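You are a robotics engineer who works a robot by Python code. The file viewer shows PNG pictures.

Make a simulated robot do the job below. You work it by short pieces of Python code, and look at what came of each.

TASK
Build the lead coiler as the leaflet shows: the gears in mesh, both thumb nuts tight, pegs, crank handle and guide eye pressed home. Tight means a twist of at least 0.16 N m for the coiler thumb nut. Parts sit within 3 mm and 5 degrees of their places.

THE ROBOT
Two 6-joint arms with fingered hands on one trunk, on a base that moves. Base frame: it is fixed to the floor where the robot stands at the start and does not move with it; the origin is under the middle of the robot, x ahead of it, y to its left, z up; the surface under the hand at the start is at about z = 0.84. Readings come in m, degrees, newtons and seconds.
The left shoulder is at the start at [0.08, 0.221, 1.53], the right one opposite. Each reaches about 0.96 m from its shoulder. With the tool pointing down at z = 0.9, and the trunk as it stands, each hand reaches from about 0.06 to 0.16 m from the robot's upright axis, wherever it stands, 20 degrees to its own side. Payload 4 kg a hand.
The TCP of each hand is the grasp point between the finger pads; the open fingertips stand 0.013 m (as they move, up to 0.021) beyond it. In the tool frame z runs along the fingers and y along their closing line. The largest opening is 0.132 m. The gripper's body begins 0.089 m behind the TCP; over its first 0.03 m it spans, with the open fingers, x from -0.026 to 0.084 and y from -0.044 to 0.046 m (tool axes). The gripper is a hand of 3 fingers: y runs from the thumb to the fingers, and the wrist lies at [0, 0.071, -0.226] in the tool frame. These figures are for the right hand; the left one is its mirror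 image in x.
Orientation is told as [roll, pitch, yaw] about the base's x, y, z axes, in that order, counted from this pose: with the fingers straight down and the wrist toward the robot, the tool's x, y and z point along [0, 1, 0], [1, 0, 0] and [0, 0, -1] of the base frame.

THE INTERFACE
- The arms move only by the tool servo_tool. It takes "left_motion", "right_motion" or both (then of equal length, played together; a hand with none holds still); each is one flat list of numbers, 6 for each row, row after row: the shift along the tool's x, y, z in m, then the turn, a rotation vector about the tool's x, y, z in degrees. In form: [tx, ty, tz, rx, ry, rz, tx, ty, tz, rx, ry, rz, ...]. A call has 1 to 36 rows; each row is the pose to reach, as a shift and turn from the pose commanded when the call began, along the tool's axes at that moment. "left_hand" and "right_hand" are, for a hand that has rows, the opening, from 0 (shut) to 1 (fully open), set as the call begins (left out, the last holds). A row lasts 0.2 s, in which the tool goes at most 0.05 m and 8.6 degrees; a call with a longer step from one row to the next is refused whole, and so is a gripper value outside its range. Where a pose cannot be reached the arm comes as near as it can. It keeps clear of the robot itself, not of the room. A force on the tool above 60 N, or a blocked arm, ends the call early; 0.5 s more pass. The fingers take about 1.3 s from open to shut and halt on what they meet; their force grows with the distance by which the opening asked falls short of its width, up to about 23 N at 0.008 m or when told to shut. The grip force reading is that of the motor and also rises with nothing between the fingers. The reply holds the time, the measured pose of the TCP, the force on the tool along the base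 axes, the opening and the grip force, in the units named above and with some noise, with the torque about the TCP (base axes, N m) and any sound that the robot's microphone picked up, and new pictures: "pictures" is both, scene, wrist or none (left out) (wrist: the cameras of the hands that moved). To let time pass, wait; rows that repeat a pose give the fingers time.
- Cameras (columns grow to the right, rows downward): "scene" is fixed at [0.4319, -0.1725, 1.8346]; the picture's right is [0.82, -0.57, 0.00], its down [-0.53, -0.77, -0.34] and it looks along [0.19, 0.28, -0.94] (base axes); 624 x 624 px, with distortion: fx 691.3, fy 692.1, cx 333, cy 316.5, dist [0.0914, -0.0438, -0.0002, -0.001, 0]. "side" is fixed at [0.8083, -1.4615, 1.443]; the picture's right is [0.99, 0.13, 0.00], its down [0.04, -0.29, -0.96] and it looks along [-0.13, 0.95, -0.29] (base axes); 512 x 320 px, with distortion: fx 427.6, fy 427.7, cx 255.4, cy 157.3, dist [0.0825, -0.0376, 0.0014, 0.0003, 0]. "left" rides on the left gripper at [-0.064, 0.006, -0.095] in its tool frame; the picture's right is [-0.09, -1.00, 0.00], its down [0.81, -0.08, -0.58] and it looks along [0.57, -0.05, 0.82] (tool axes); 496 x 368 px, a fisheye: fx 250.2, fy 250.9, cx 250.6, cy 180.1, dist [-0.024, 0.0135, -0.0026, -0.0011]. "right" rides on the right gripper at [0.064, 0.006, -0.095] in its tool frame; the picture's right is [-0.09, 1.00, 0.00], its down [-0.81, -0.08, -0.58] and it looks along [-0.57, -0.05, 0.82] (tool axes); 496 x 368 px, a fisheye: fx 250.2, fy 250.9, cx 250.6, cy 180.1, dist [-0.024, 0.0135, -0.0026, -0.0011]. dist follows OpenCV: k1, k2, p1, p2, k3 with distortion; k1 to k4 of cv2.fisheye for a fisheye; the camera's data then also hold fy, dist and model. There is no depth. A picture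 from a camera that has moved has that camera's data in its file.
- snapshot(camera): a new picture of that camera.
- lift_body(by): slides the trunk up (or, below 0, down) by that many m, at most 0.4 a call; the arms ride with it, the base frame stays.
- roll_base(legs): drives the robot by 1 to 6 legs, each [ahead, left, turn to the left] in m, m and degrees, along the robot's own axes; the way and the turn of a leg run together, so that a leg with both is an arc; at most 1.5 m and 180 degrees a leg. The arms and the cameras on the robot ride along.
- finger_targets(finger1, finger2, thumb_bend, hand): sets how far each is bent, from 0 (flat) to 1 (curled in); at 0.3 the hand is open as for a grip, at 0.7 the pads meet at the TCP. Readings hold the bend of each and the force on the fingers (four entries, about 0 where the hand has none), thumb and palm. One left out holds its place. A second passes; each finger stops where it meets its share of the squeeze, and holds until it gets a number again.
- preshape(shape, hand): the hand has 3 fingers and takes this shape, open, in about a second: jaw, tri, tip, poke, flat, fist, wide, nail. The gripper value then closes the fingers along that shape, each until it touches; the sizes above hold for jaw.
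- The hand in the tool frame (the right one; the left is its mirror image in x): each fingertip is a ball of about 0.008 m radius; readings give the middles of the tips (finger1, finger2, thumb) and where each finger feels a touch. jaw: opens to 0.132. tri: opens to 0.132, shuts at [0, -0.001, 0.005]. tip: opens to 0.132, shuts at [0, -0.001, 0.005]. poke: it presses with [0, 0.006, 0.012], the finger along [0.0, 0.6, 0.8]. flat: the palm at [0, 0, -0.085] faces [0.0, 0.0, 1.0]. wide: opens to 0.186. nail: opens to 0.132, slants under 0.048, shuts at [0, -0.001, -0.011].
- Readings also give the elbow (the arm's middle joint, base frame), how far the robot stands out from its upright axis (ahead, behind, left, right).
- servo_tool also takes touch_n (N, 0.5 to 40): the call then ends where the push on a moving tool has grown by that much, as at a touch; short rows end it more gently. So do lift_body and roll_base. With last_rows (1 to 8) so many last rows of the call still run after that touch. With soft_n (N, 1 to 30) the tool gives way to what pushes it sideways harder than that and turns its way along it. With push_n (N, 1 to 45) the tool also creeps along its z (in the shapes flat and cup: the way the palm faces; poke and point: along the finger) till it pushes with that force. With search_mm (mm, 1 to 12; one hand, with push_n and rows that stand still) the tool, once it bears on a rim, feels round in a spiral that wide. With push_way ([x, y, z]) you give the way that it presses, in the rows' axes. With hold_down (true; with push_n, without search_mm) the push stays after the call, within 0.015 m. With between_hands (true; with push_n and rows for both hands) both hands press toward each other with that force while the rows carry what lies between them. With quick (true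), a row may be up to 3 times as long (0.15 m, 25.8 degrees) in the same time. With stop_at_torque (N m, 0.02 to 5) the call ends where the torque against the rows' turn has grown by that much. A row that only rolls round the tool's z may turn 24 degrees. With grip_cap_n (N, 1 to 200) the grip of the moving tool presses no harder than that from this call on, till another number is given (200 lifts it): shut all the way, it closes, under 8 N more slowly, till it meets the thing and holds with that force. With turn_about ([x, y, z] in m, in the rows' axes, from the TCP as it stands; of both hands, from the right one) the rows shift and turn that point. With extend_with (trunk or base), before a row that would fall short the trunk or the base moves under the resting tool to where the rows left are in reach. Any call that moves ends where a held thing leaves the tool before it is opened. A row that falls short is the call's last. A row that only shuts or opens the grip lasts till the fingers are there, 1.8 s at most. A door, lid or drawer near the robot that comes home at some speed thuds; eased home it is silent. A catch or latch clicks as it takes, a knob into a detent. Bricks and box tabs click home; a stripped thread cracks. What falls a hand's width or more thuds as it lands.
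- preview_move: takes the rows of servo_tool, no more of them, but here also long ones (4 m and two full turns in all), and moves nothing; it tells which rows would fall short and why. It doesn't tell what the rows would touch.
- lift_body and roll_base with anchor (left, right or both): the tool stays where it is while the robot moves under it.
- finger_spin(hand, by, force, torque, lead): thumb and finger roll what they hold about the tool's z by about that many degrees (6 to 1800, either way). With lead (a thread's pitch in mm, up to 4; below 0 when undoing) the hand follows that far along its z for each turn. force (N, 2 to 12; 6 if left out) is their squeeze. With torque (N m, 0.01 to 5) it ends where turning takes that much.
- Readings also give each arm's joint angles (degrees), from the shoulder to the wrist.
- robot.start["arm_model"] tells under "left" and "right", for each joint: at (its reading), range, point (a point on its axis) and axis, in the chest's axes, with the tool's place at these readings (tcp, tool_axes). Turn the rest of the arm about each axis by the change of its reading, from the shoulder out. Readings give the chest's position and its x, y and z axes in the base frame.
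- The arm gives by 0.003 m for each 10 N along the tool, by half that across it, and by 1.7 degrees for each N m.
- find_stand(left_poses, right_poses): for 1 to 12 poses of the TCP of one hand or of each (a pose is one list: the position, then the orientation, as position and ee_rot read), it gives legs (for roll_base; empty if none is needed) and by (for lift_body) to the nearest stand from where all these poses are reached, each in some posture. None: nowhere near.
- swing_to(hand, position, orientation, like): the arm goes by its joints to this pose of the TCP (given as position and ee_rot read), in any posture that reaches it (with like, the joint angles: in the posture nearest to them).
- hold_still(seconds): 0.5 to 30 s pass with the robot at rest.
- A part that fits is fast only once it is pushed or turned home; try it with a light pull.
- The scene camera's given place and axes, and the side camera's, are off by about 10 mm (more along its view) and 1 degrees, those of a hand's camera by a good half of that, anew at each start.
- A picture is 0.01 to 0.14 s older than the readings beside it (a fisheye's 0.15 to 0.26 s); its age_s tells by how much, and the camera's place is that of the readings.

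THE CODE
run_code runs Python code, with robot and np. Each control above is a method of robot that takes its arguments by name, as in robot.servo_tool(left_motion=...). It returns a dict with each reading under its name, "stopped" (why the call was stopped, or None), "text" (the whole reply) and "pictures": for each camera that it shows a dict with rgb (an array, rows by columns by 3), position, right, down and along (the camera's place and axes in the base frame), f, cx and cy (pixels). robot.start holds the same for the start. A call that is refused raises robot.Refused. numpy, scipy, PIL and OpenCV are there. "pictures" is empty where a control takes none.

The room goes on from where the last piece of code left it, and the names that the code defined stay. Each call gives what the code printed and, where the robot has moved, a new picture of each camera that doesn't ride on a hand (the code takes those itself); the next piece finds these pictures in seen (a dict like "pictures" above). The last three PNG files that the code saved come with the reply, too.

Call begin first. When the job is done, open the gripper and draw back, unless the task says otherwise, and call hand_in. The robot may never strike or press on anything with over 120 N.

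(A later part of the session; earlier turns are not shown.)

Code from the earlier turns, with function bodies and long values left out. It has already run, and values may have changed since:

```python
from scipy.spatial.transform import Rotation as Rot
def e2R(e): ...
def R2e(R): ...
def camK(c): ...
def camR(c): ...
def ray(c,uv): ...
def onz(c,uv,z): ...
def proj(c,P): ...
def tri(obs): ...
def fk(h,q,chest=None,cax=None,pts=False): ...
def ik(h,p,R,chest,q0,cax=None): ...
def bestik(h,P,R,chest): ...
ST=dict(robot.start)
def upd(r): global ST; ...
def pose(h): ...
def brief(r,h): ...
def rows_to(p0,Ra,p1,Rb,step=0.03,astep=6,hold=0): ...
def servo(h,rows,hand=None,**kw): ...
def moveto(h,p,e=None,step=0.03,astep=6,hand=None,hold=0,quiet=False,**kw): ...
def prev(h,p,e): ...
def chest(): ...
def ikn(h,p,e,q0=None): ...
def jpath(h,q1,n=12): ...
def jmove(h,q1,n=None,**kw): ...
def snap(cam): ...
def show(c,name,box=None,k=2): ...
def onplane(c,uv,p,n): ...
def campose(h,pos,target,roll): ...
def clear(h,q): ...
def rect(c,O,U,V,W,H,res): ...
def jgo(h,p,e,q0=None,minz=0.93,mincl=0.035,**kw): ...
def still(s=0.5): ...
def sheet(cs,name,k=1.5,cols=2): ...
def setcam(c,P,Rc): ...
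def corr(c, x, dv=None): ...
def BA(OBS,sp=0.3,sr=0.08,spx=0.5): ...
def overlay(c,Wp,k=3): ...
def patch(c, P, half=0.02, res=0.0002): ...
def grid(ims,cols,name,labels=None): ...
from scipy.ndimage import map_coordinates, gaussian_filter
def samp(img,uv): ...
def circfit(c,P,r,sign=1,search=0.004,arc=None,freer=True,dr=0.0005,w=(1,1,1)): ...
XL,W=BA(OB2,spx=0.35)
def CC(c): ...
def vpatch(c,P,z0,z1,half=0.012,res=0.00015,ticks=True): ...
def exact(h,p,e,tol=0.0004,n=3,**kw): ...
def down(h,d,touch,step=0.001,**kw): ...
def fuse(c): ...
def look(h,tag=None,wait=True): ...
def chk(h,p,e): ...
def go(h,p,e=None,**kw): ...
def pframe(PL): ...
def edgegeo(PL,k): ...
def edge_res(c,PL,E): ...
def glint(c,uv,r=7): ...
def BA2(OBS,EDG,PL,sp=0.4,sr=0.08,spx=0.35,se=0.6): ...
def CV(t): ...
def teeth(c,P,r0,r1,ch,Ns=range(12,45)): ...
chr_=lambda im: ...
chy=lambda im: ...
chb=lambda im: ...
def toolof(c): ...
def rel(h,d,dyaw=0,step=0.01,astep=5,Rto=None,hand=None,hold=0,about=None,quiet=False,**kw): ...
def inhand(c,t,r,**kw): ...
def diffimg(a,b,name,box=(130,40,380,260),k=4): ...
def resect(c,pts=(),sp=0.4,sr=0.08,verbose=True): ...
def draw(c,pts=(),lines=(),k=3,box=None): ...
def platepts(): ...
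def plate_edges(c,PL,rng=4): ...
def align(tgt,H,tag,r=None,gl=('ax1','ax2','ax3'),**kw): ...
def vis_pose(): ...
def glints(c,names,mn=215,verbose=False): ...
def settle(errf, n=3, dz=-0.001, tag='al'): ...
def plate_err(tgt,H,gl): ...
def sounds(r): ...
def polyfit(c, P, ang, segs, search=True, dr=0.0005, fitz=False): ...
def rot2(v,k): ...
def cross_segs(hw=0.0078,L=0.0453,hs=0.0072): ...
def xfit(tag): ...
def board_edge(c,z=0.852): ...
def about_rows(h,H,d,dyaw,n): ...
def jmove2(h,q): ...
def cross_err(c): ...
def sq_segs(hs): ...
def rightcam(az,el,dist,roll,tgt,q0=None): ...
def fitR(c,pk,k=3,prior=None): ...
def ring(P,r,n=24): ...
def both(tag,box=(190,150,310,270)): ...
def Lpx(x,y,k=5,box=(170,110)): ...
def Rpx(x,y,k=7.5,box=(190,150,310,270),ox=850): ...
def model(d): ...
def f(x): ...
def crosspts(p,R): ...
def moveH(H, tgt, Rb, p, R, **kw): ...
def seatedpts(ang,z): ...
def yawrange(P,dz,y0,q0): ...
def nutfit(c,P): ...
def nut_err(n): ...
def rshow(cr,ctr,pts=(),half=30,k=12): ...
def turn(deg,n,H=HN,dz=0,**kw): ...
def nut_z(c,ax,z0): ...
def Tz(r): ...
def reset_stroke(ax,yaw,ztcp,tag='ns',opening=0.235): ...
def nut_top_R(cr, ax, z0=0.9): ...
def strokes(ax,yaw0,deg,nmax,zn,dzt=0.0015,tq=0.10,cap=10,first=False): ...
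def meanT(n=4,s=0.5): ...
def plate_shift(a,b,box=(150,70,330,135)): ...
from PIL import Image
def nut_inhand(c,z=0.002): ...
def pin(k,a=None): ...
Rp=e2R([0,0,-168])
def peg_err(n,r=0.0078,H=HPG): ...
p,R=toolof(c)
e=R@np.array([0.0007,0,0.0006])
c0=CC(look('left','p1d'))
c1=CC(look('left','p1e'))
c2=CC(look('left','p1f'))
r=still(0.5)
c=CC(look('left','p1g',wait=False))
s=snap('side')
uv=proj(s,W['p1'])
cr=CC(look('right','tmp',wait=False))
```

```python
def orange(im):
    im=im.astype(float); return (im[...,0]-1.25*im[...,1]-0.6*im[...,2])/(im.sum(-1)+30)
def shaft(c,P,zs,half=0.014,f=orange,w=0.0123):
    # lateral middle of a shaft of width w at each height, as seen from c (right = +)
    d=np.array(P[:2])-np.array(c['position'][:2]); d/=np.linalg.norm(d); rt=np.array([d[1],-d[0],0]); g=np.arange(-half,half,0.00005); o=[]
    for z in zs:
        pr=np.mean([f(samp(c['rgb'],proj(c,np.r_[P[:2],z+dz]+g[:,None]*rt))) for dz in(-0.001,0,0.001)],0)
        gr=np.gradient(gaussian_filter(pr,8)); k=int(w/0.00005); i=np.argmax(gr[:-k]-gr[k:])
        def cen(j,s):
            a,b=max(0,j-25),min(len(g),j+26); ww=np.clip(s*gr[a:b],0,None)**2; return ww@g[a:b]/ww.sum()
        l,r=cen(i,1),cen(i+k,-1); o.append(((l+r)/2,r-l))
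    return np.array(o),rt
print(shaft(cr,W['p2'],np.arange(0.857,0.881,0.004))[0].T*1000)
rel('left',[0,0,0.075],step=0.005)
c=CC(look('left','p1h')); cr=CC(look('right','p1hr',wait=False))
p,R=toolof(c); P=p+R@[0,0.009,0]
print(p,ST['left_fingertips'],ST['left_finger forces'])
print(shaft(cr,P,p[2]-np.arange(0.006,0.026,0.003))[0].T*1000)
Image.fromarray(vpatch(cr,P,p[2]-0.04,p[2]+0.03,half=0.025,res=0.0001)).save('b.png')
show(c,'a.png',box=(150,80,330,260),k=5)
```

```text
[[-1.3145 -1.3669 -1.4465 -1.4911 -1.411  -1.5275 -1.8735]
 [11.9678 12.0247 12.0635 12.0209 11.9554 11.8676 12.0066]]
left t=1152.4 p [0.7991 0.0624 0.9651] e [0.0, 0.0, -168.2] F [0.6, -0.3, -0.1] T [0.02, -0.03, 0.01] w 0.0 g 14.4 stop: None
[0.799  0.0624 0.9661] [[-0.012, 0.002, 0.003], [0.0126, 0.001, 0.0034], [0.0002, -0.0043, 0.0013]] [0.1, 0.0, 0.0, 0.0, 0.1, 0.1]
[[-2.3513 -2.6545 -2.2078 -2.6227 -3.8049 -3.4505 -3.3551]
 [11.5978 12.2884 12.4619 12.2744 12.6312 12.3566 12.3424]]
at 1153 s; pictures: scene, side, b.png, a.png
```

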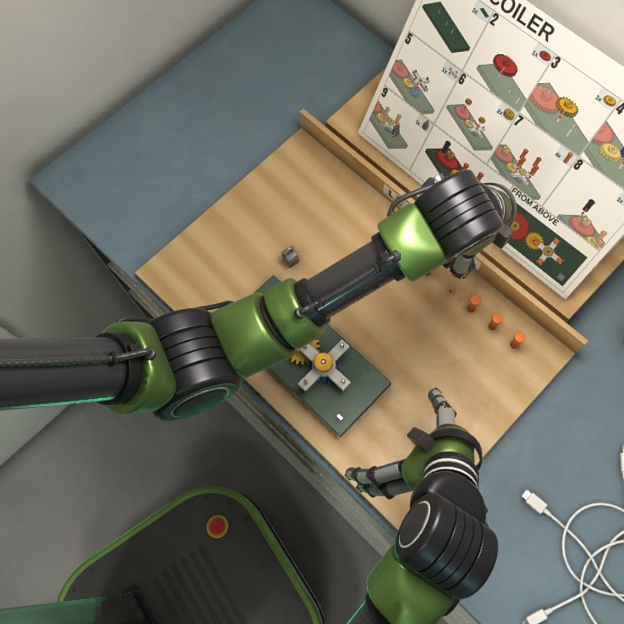

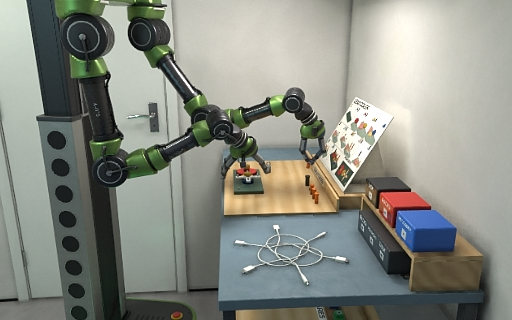

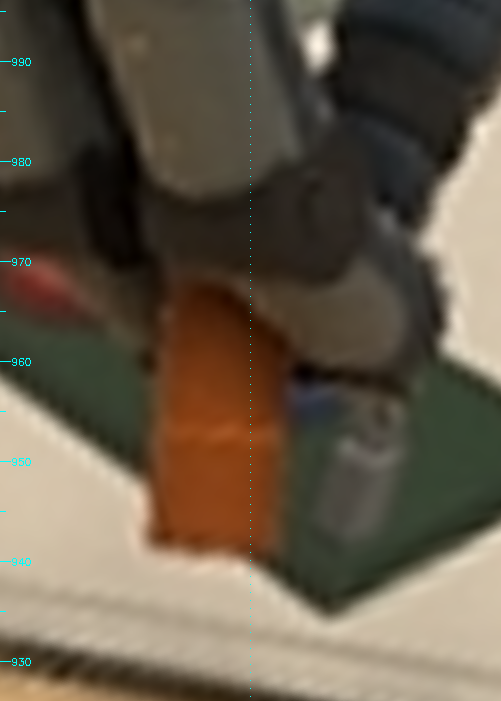

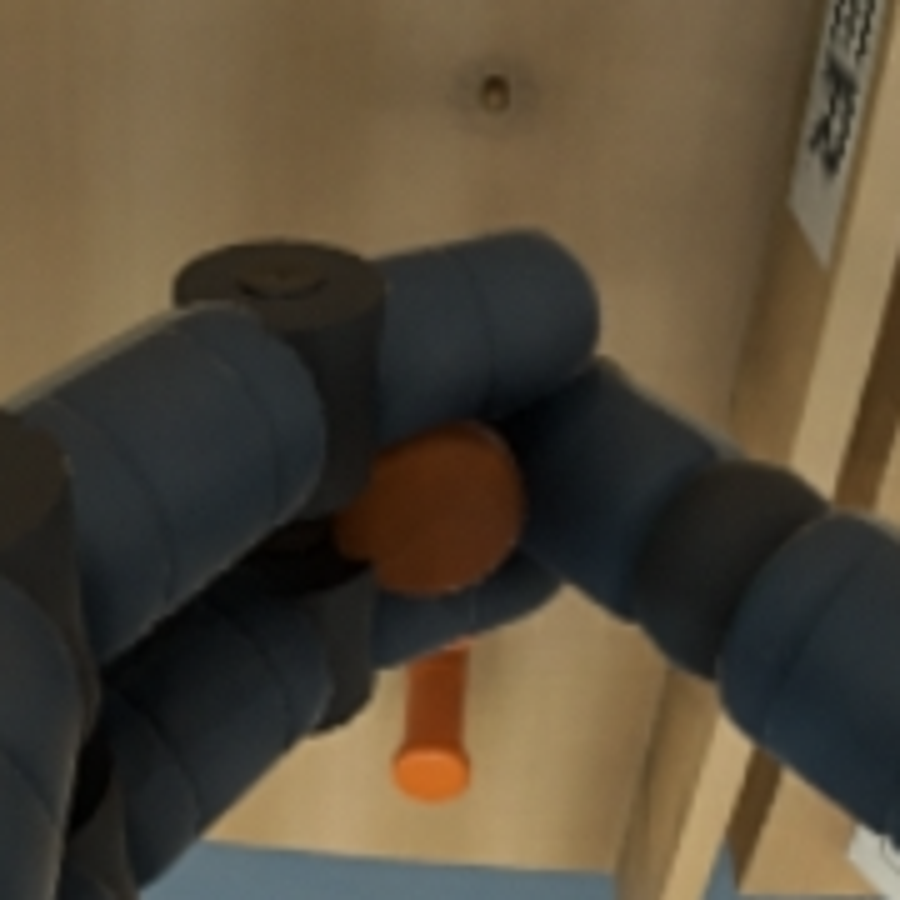

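```python
HQ=np.array([0,0.0105,0.027])
go('left',np.r_[pin(1)[:2]-(Rp@HQ)[:2],0.96],Rp,step=0.008)
c=resect(CC(look('left','p1i'))); cr=CC(look('right','p1ir',wait=False))
p,R=toolof(c); P=p+R@HQ
print(p,P,pin(1))
print(shaft(cr,P,p[2]-np.arange(0.008,0.026,0.003))[0].T*1000)
Image.fromarray(vpatch(cr,pin(1),0.88,0.985,half=0.04,res=0.00012)).save('b.png')
Image.fromarray(draw(c,[pin(k) for k in range(4)],k=2)).save('a.png')
```

```text
left t=1160.2 p [0.563  0.1068 0.96  ] e [0.0, 0.0, -168.2] F [-0.7, 0.5, -1.1] T [0.0, 0.01, 0.02] w 0.0 g 13.8 stop: None
resect [15  0  0  2] [ 0.15 -0.17  0.15 -0.04 -0.03  0.  ] edge res [0.04, -0.07]
[0.5627 0.1063 0.9603] [0.5525 0.1042 0.9333] [0.5526 0.1037 0.903 ]
[[-1.7575 -1.8786 -3.1177 -3.4471 -3.7415 -4.5697]
 [11.687  11.9248 11.7231 11.6921 11.801  11.8294]]
at 1161 s; pictures: scene, side, b.png, a.png
```

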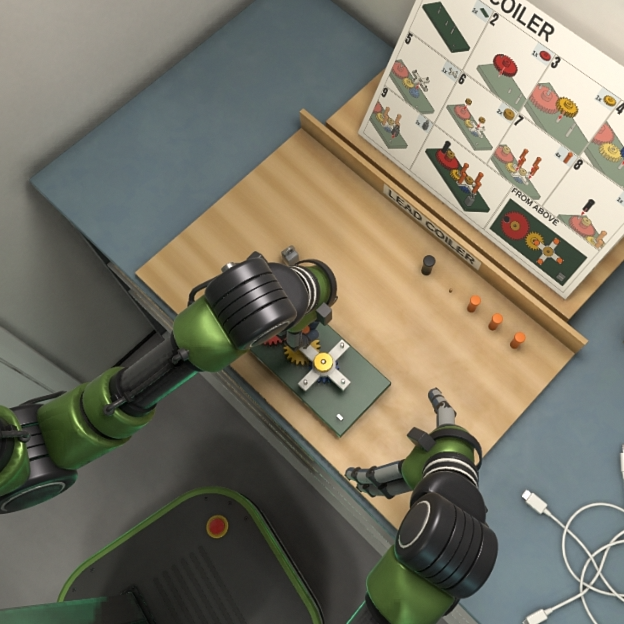

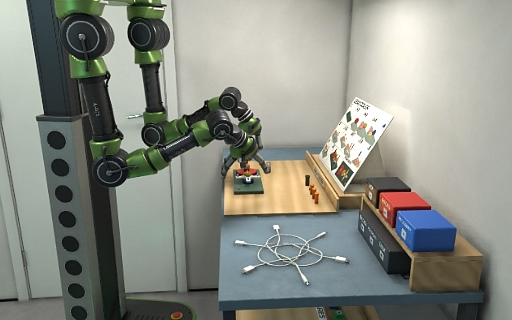

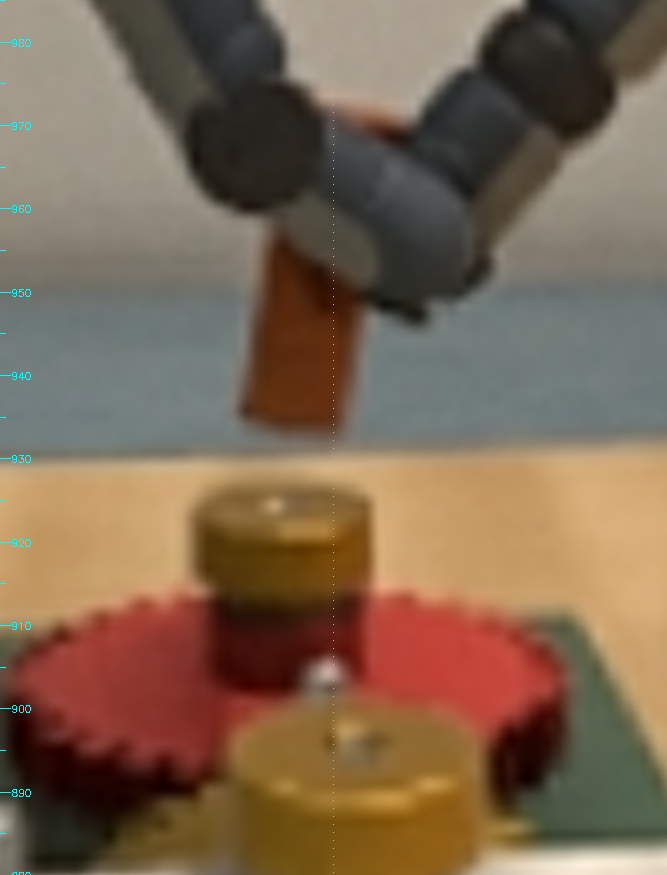

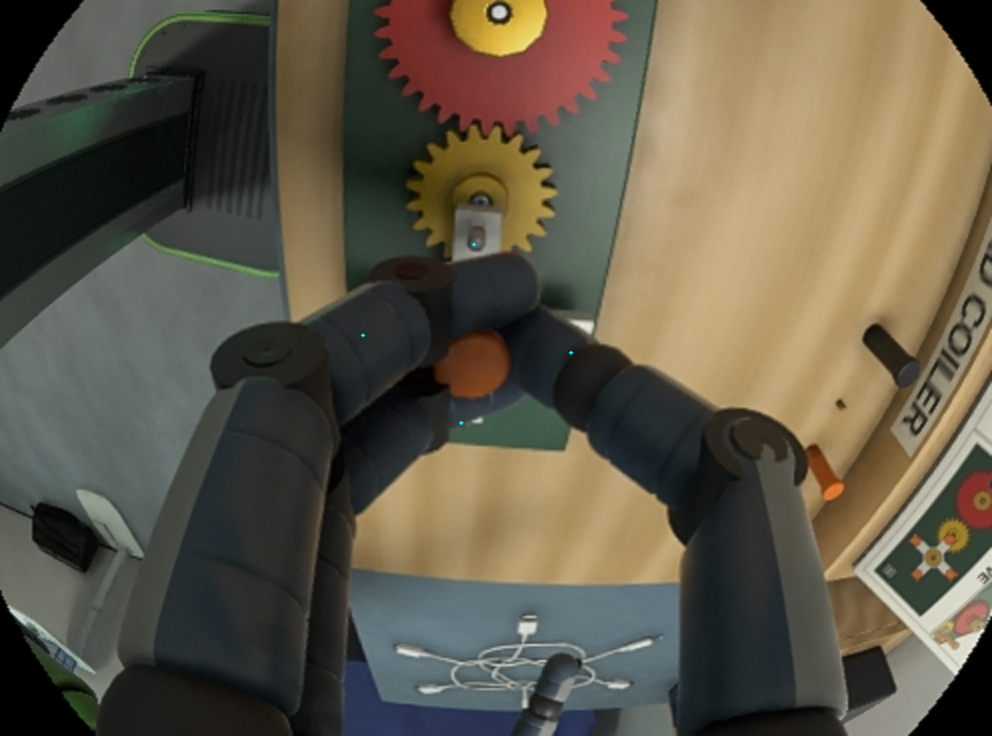

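```python
HQ=np.array([0,0.0145,0.026])
def Rt(yaw,tx=0,ty=0): return e2R([0,0,yaw])@Rot.from_rotvec([tx,ty,0],degrees=True).as_matrix()
def hang(tag):
    c=resect(CC(look('left',tag)),verbose=False); cr=CC(look('right',tag+'r',wait=False)); p,R=toolof(c); P=p+R@HQ
    zs=P[2]+np.arange(0.002,0.0141,0.002); o,rt=shaft(cr,P,zs); k=np.polyfit(zs-P[2],o[:,0],1)
    print(tag,'P',P,'lat at bottom %.2f mm, lean %.1f deg'%(k[1]*1e3,np.degrees(k[0])),'rt in tool',(R.T@rt).round(3),(o[:,0]*1e3).round(1)); return c,cr,P,k,R.T@rt
R1=Rt(-168,10)
go('left',pin(0)+[0,0,0.025]-R1@HQ,R1,step=0.005,astep=1.5)
a=hang('h1')
R2=Rt(-112,10); print(ikn('left',pin(0)+[0,0,0.025]-R2@HQ,R2))
rows=about_rows('left',HQ,[0,0,0],56,20); r=servo('left',rows); brief(r,'left')
b=hang('h2')
Image.fromarray(np.hstack([vpatch(x[1],pin(0),0.88,0.975,half=0.03,res=0.00012) for x in (a,b)])).save('b.png')
```

```text
left t=1163.3 p [0.6063 0.0763 0.9561] e [0.1, 9.8, -167.7] F [0.3, -1.0, 0.3] T [-0.02, 0.02, -0.03] w 0.0 g 14.4 stop: None
h1 P [0.5974 0.0742 0.9286] lat at bottom -0.10 mm, lean -3.9 deg rt in tool [ 0.262 -0.951  0.167] [-0.3 -0.3 -0.4 -0.7 -0.9 -0.9 -1. ]
(array([ -22.441 ,    8.4141,    0.    ,  108.443 ,  -53.3121, -107.3267, -111.0073]), np.float64(4.1509276340742176e-13))
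left t=1168.4 p [0.6005 0.0823 0.9559] e [0.2, 10.0, -111.7] F [0.0, -0.3, -1.0] T [-0.03, 0.01, 0.04] w 0.0 g 14.3 stop: None
h2 P [0.597  0.0734 0.9285] lat at bottom 0.44 mm, lean -4.0 deg rt in tool [ 0.947 -0.316  0.061] [ 0.3  0.2  0.1 -0.2 -0.4 -0.4 -0.4]
at 1169 s; pictures: scene, side, b.png
```

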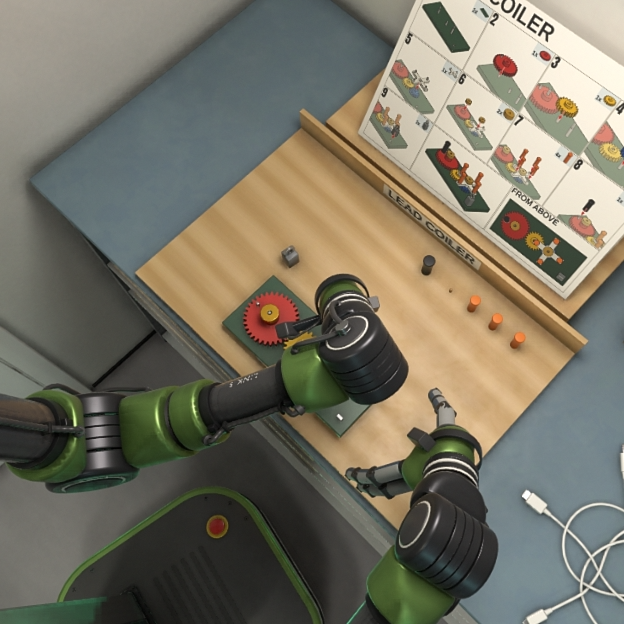

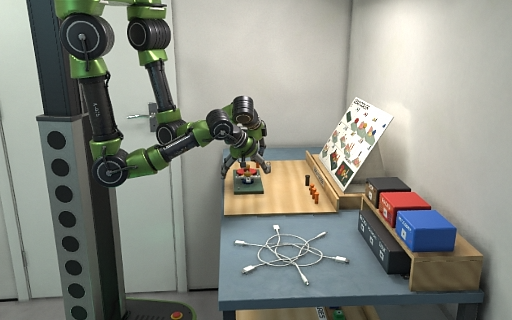

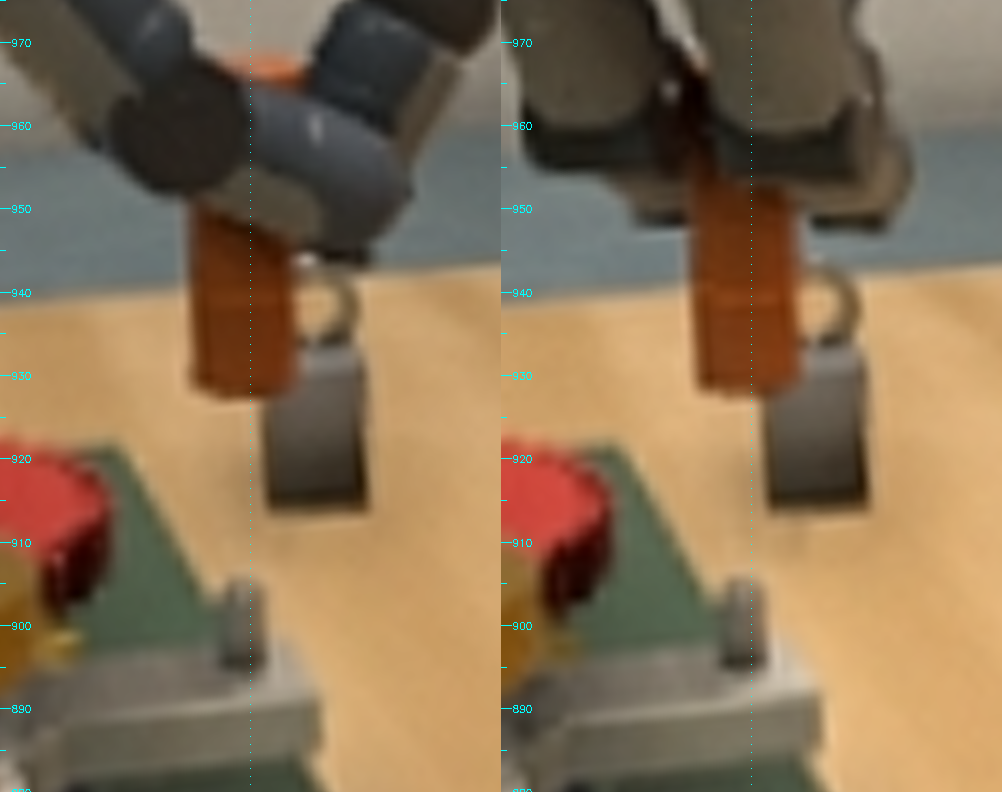

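```python
HQ=np.array([0.0013,0.0145,0.026])
r=servo('left',about_rows('left',HQ,[0,0,0],-56,20)); brief(r,'left')
R1=Rt(-168,9.3,-1.8)
c=resect(CC(look('left','h3'))); p,R=toolof(c)
moveH(HQ,pin(0)+[0,0,0.009],R1,p,R,step=0.003)
c=settle(plate_err(pin(0),HQ,['ax1','ax3']),3,dz=-0.001)
a=hang('h4')
Image.fromarray(vpatch(a[1],pin(0),0.88,0.955,half=0.03,res=0.0001)).save('b.png')
Image.fromarray(draw(a[0],[pin(k) for k in range(4)]+platepts()+[W['ax3']],k=2)).save('a.png')
```

```text
left t=1173.4 p [0.6064 0.0755 0.9557] e [0.3, 10.2, -167.7] F [1.2, -0.3, 0.3] T [-0.01, 0.01, -0.04] w 0.0 g 14.3 stop: None
resect [ 0  0  0 13] [ 0.39  0.07 -0.15  0.03 -0.05  0.04] edge res [-0.05]
  tcp [0.6075 0.0777 0.9401] [  -1.82    9.39 -168.01] 0  err mm [-0.2  -0.98 -9.05]
  tcp [0.6075 0.0757 0.939 ] [  -1.77    9.33 -167.96] 0  err mm [-0.18  1.1  -8.  ]
  tcp [0.6074 0.0771 0.9383] [  -1.79    9.33 -167.98] 0  err mm [-0.15 -0.3  -7.23]
h4 P [0.5977 0.0738 0.9092] lat at bottom -1.95 mm, lean 3.9 deg rt in tool [ 0.263 -0.953  0.149] [-1.8 -1.8 -1.6 -1.2 -1.1 -1.1 -1.3]
at 1179 s; pictures: scene, side, b.png, a.png
```

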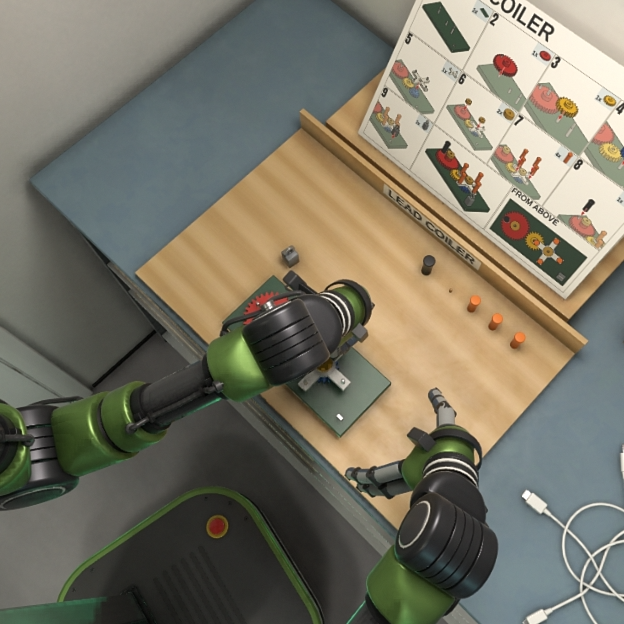

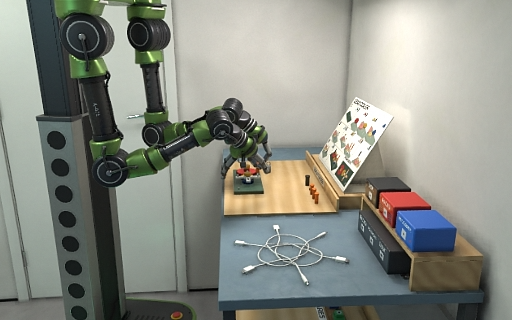

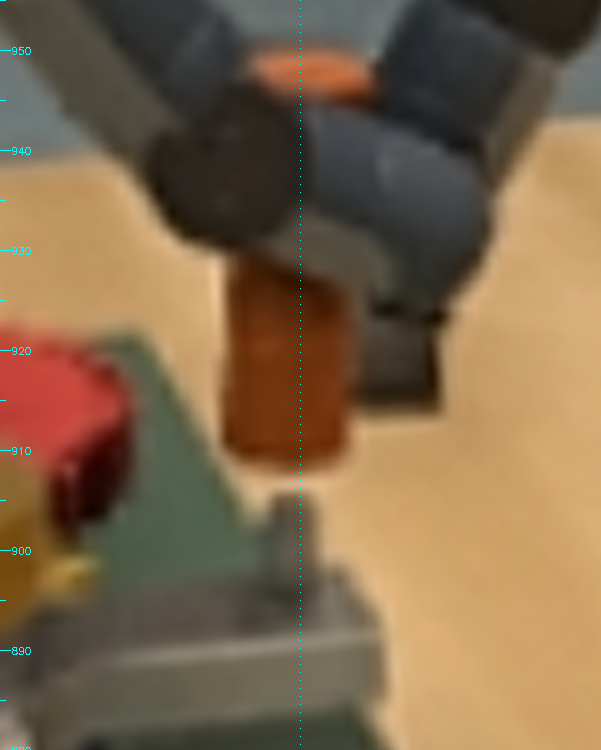

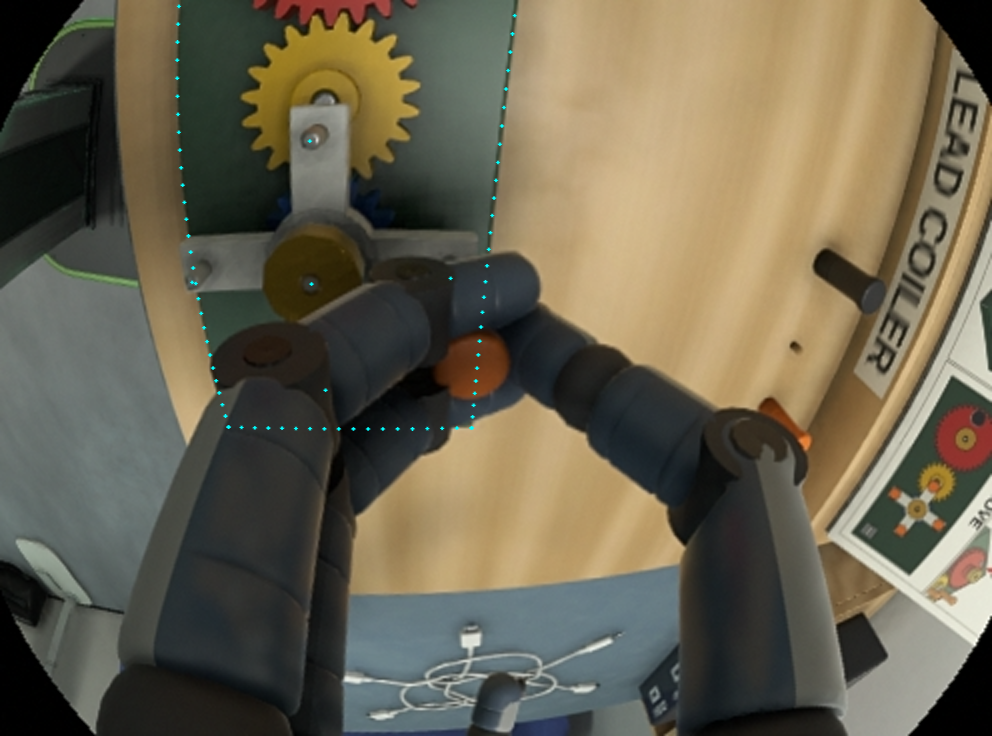

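```python
rel('left',[0.0008,0.0003,-0.002],hold=1)
a=hang('h5')
r=down('left',0.008,1.5,step=0.0005); sounds(r)
b=hang('h6')
Image.fromarray(np.hstack([vpatch(x[1],pin(0),0.88,0.955,half=0.025,res=0.0001) for x in (a,b)])).save('b.png')
show(b[0],'a.png',box=(150,80,330,260),k=4)
```

```text
left t=1180.0 p [0.6073 0.0768 0.9361] e [-1.8, 9.3, -168.0] F [0.3, -0.5, 0.4] T [-0.02, 0.0, 0.03] w 0.0 g 14.0 stop: None
h5 P [0.598  0.0753 0.9071] lat at bottom -2.00 mm, lean 3.5 deg rt in tool [ 0.265 -0.953  0.149] [-1.8 -1.9 -1.8 -1.3 -1.2 -1.3 -1.3]
left t=1184.5 p [0.6088 0.0776 0.9289] e [-1.8, 9.3, -168.1] F [1.1, 0.0, 0.3] T [-0.02, -0.01, -0.01] w 0.0 g 13.7 stop: stopped in row 16 (left hand): the force on the tool changed by as much as was asked; the commanded pose now lies on the row's line, as far along as the tool got
h6 P [0.5987 0.0741 0.9007] lat at bottom -2.48 mm, lean 4.5 deg rt in tool [ 0.266 -0.952  0.149] [-2.2 -2.2 -2.3 -1.8 -1.6 -1.5 -1.4]
at 1185 s; pictures: scene, side, b.png, a.png
```

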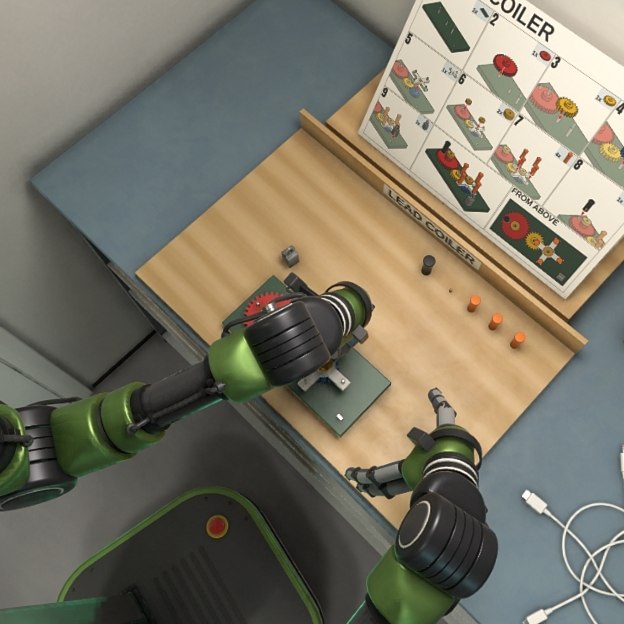

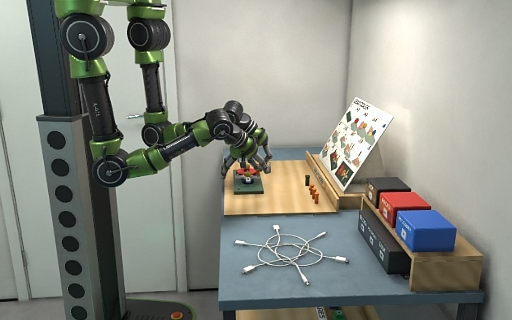

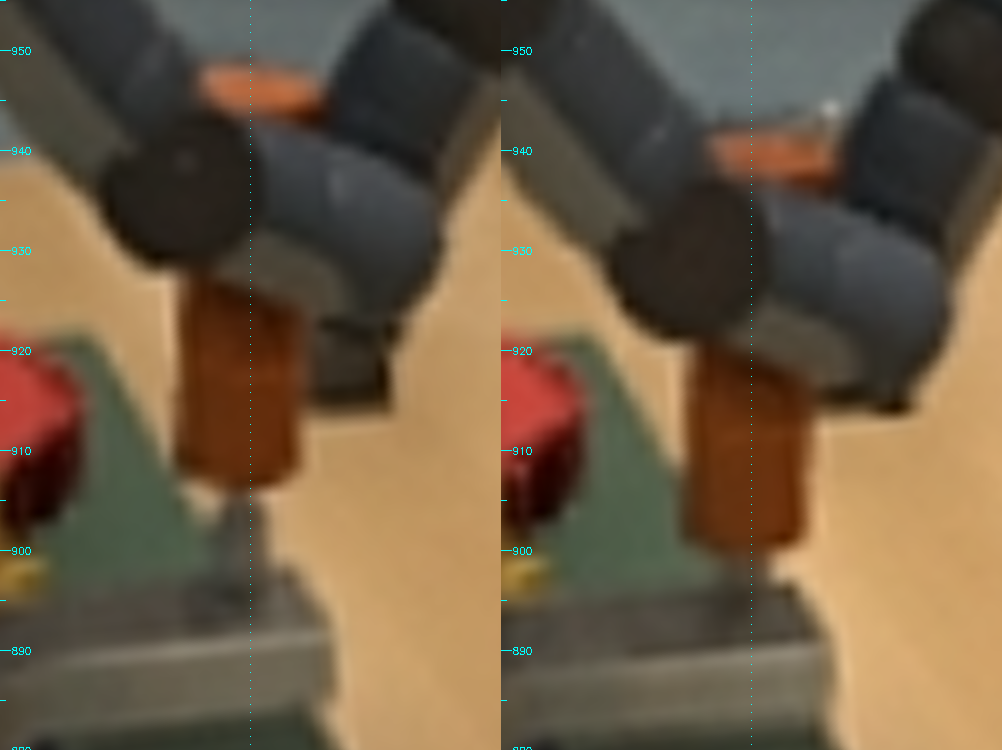

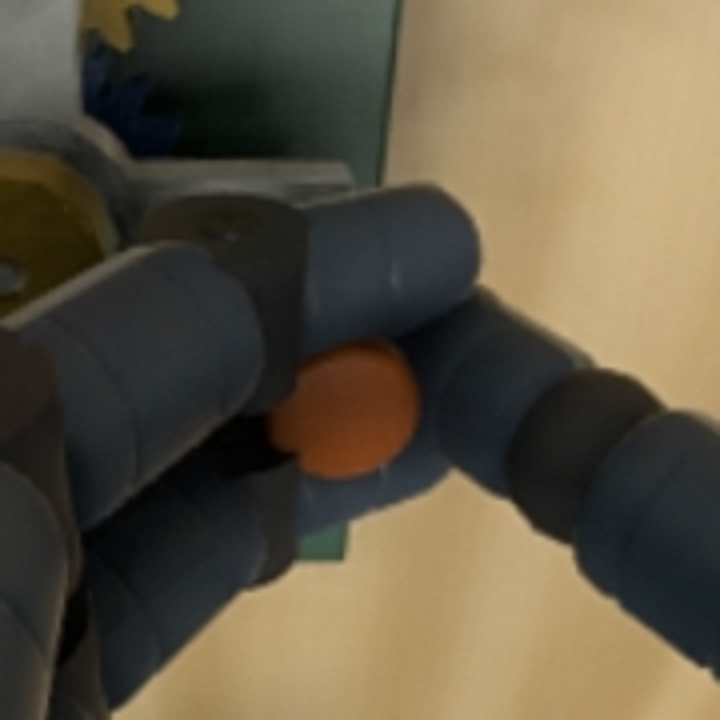

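```python
r=down('left',0.005,3.0,step=0.0005); sounds(r)
a=hang('h7'); print(meanT(2))
Image.fromarray(np.hstack([vpatch(x[1],pin(0),0.88,0.955,half=0.025,res=0.0001) for x in (b,a)])).save('b.png')
show(a[0],'a.png',k=2)
```

```text
left t=1187.3 p [0.6071 0.0774 0.9269] e [-1.8, 9.3, -168.0] F [0.7, -0.2, 1.6] T [-0.02, -0.01, 0.01] w 0.0 g 13.9 stop: stopped in row 9 (left hand): the force on the tool changed by as much as was asked; the commanded pose now lies on the row's line, as far along as the tool got
h7 P [0.5982 0.0748 0.899 ] lat at bottom -1.78 mm, lean 2.5 deg rt in tool [ 0.266 -0.952  0.15 ] [-1.6 -1.6 -1.6 -1.7 -1.2 -1.2 -1.1]
(array([ 0.01 , -0.01 ,  0.015]), array([ 0.05, -0.05,  0.75]))
at 1189 s; pictures: scene, side, b.png, a.png
```

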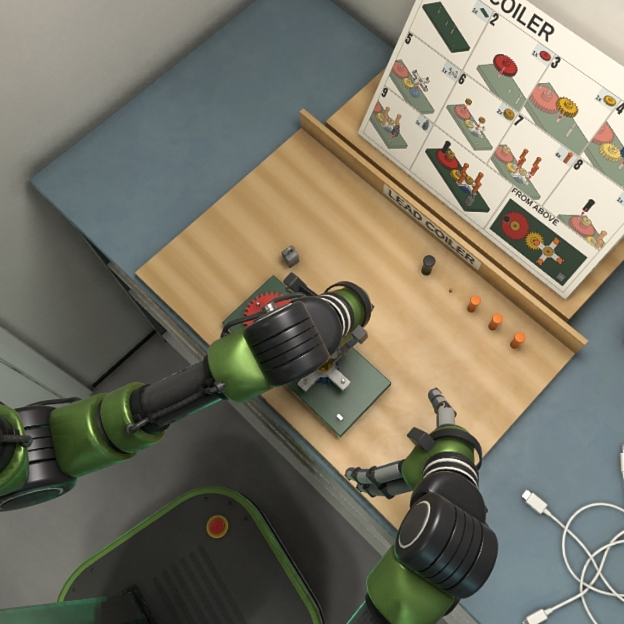

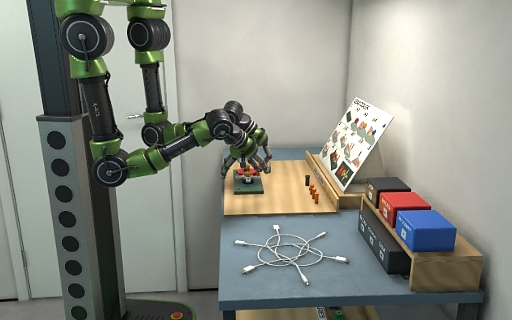

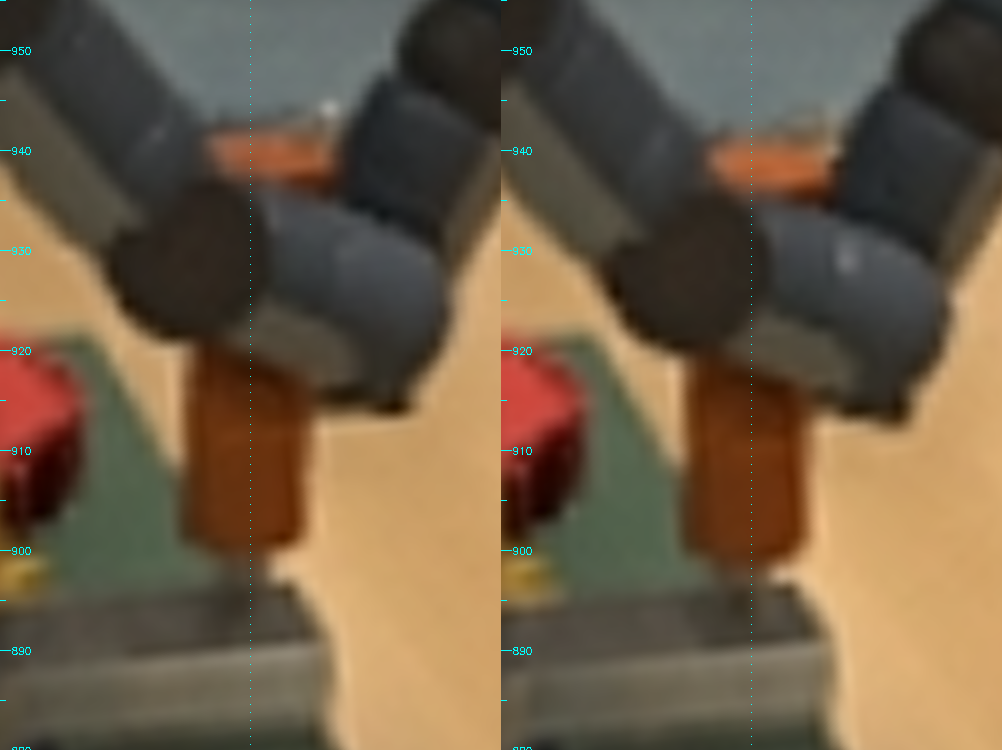

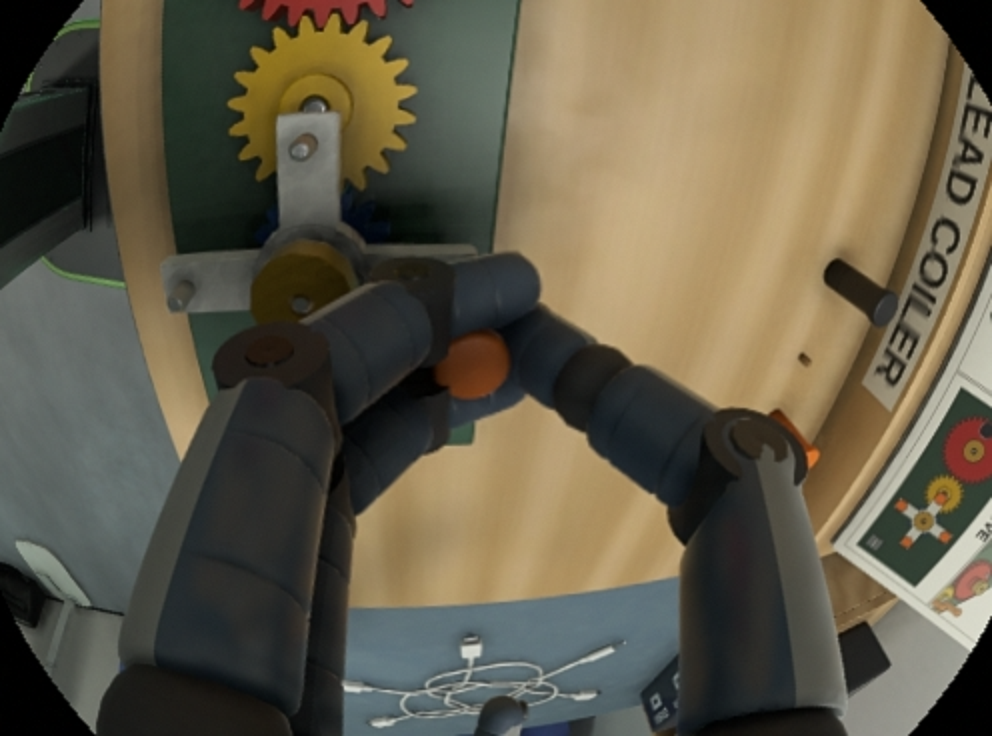

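```python
r=down('left',0.004,8.0,step=0.0005); sounds(r)
b=hang('h8'); print(meanT(2))
Image.fromarray(np.hstack([vpatch(x[1],pin(0),0.88,0.955,half=0.025,res=0.0001) for x in (a,b)])).save('b.png')
show(b[0],'a.png',box=(150,80,330,260),k=4)
```

```text
left t=1190.8 p [0.6086 0.0774 0.9251] e [-1.8, 9.4, -168.1] F [0.9, 0.6, 4.5] T [0.0, 0.04, 0.0] w 0.0 g 13.9 stop: None
h8 P [0.5989 0.0739 0.8969] lat at bottom -2.59 mm, lean 3.8 deg rt in tool [ 0.267 -0.952  0.15 ] [-2.5 -2.2 -2.3 -2.3 -1.8 -1.7 -1.7]
(array([-0.025,  0.045,  0.01 ]), array([0.65, 0.7 , 5.5 ]))
at 1192 s; pictures: scene, side, b.png, a.png
```

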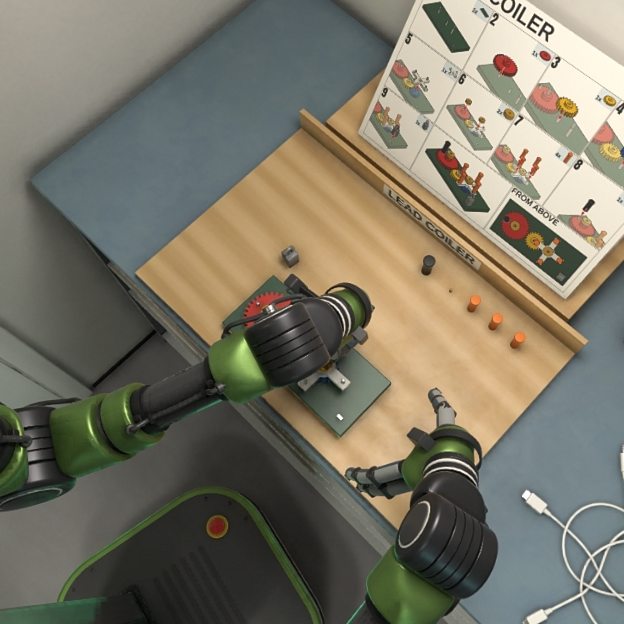

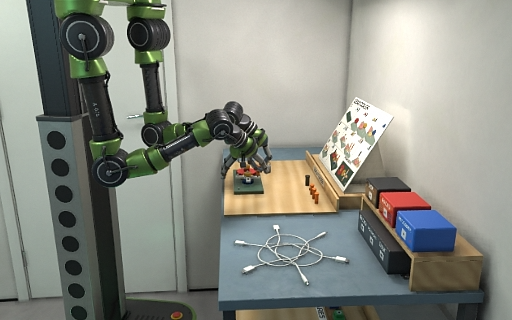

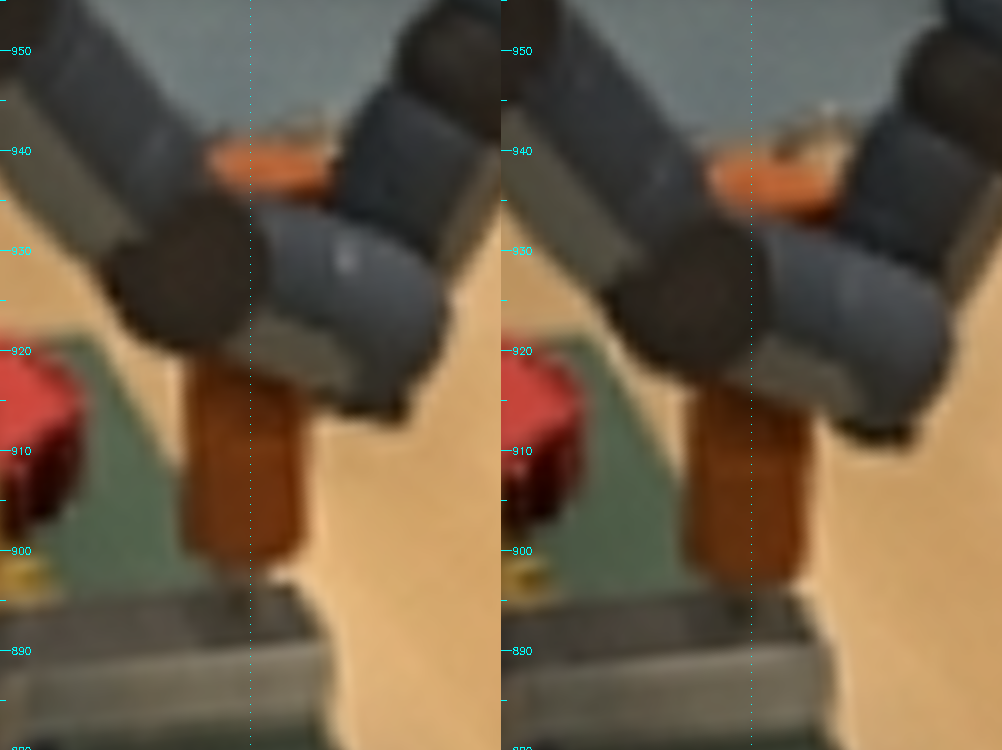

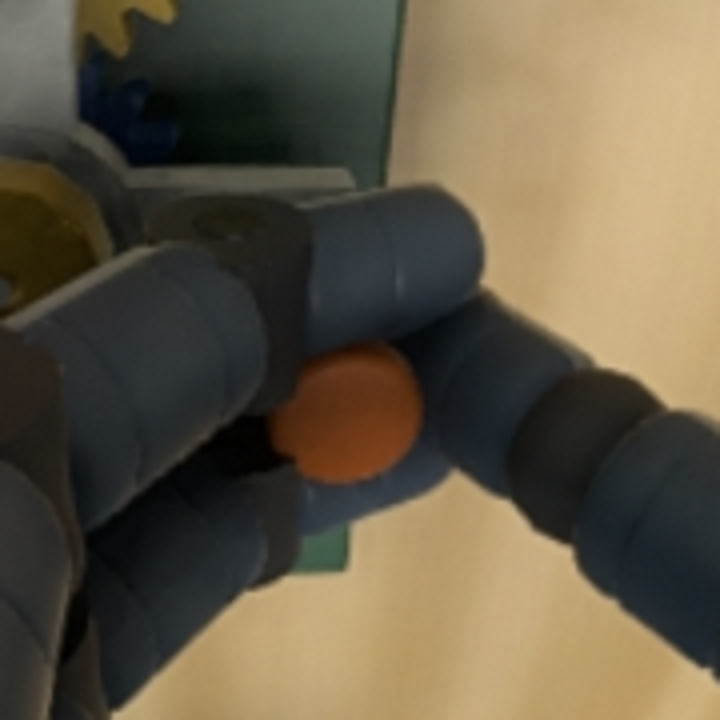

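```python
r=down('left',0.004,8.0,step=0.0005); sounds(r)
a=hang('h9'); print(meanT(2))
Image.fromarray(np.hstack([vpatch(x[1],pin(0),0.88,0.955,half=0.025,res=0.0001) for x in (b,a)])).save('b.png')
show(a[0],'a.png',box=(150,80,330,260),k=4)
```

```text
left t=1194.4 p [0.609  0.0765 0.9234] e [-1.7, 9.4, -168.2] F [1.1, -0.4, 4.9] T [-0.03, 0.03, 0.01] w 0.0 g 14.3 stop: None
h9 P [0.5995 0.0747 0.894 ] lat at bottom -3.52 mm, lean 5.5 deg rt in tool [ 0.269 -0.951  0.15 ] [-3.7 -2.9 -2.7 -2.7 -2.8 -2.3 -2.2]
(array([-0.02 ,  0.035,  0.005]), array([1.  , 0.15, 4.5 ]))
at 1196 s; pictures: scene, side, b.png, a.png
```

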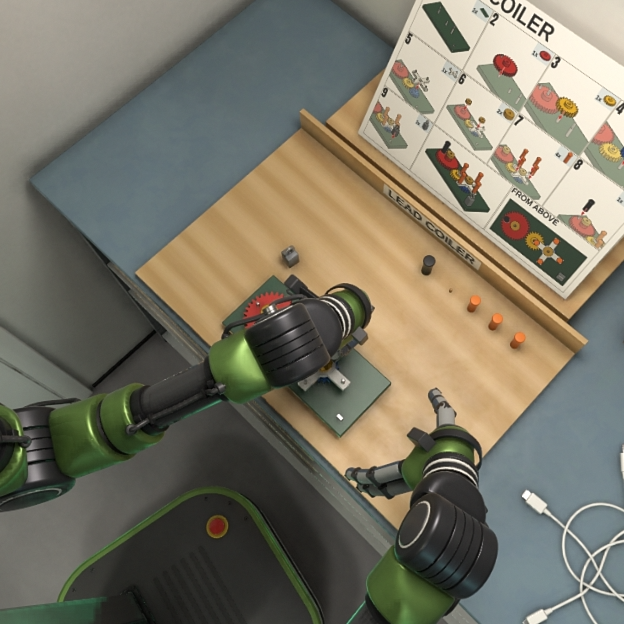

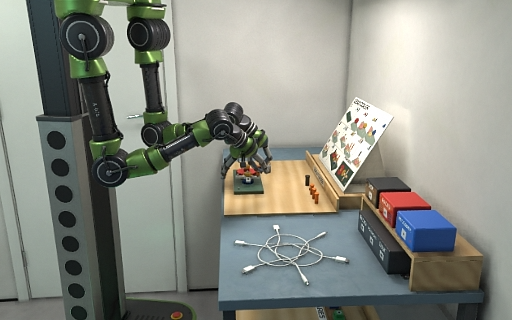

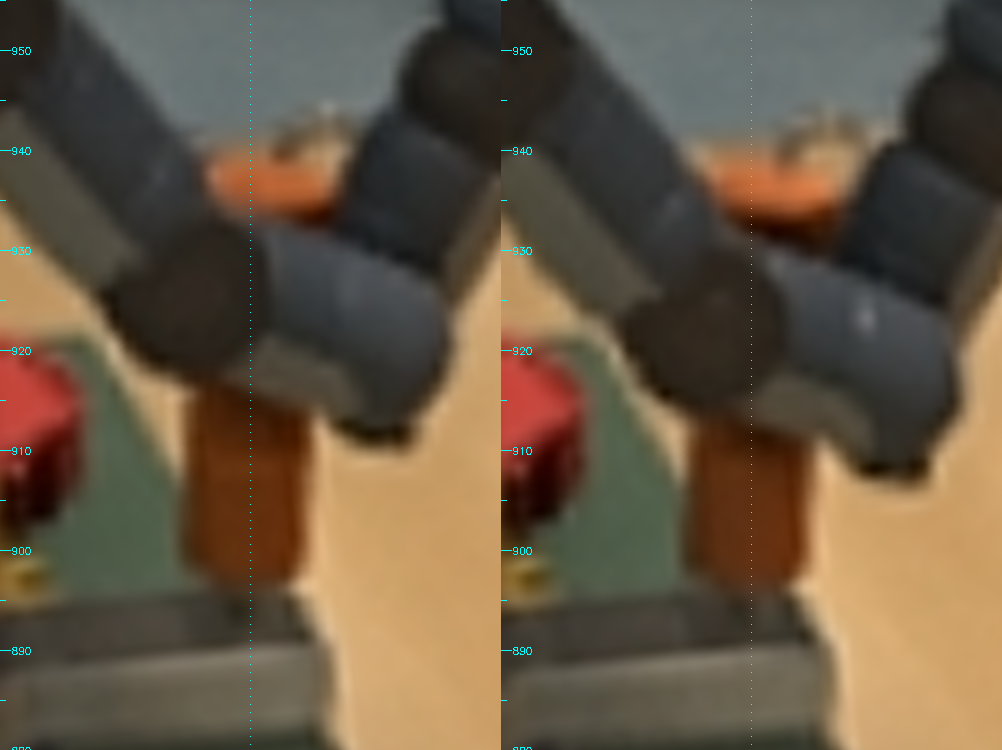

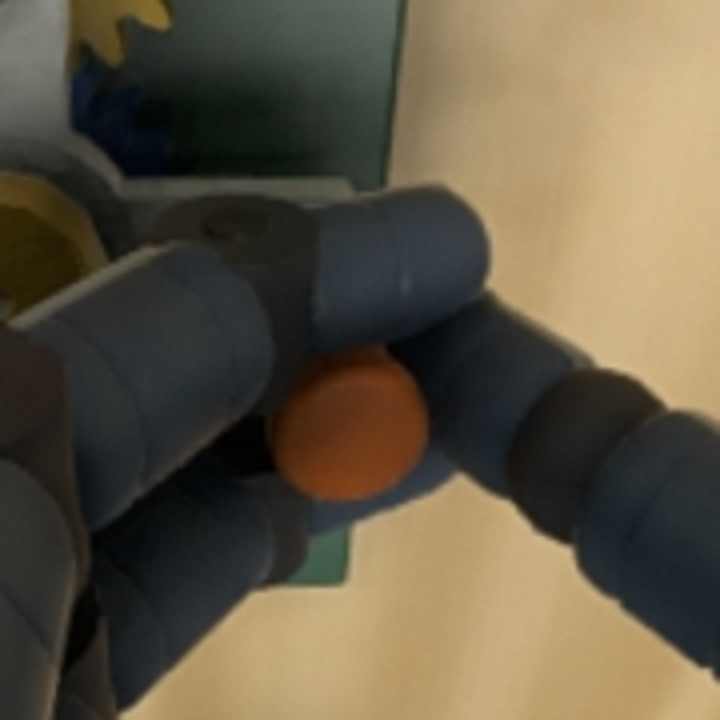

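```python
ims=[]
for o in (0.06,0.13,0.24):
    r=servo('left',[0.]*18,hand=o); brief(r,'left'); print(r['left_fingertips']); sounds(r)
    cr=CC(look('right','tmp')); ims.append(vpatch(cr,pin(0),0.88,0.955,half=0.025,res=0.0001))
    if np.linalg.norm(r['left_force'])>8: break
Image.fromarray(np.hstack(ims)).save('b.png')
c=resect(CC(look('left','p1j'))); show(c,'a.png',k=2)
```

```text
left t=1198.5 p [0.6091 0.0775 0.9237] e [-1.8, 9.4, -168.0] F [2.5, 0.0, 3.6] T [0.01, 0.0, 0.02] w 0.0084 g 0.1 stop: None
[[-0.012, 0.0128, 0.0045], [0.0119, 0.0125, 0.0049], [-0.0003, -0.0132, 0.0042]]
left t=1201.0 p [0.6107 0.0784 0.9235] e [-1.8, 9.5, -168.0] F [5.2, 1.4, 2.5] T [0.03, 0.0, 0.01] w 0.0183 g 0.2 stop: None
[[-0.0117, 0.0155, 0.005], [0.0128, 0.0182, 0.0063], [-0.0004, -0.0174, 0.0044]]
left t=1203.2 p [0.6101 0.0769 0.9235] e [-1.8, 9.4, -167.9] F [-0.3, -0.6, 1.0] T [0.02, 0.01, 0.03] w 0.0321 g 0.0 stop: None
[[-0.0122, 0.0238, 0.0052], [0.0123, 0.0232, 0.0051], [-0.001, -0.025, 0.0038]]
resect [11  0  0  2] [-0.06 -0.07  0.09 -0.01  0.   -0.  ] edge res [-0.01, 0.04]
at 1204 s; pictures: scene, side, b.png, a.png
```

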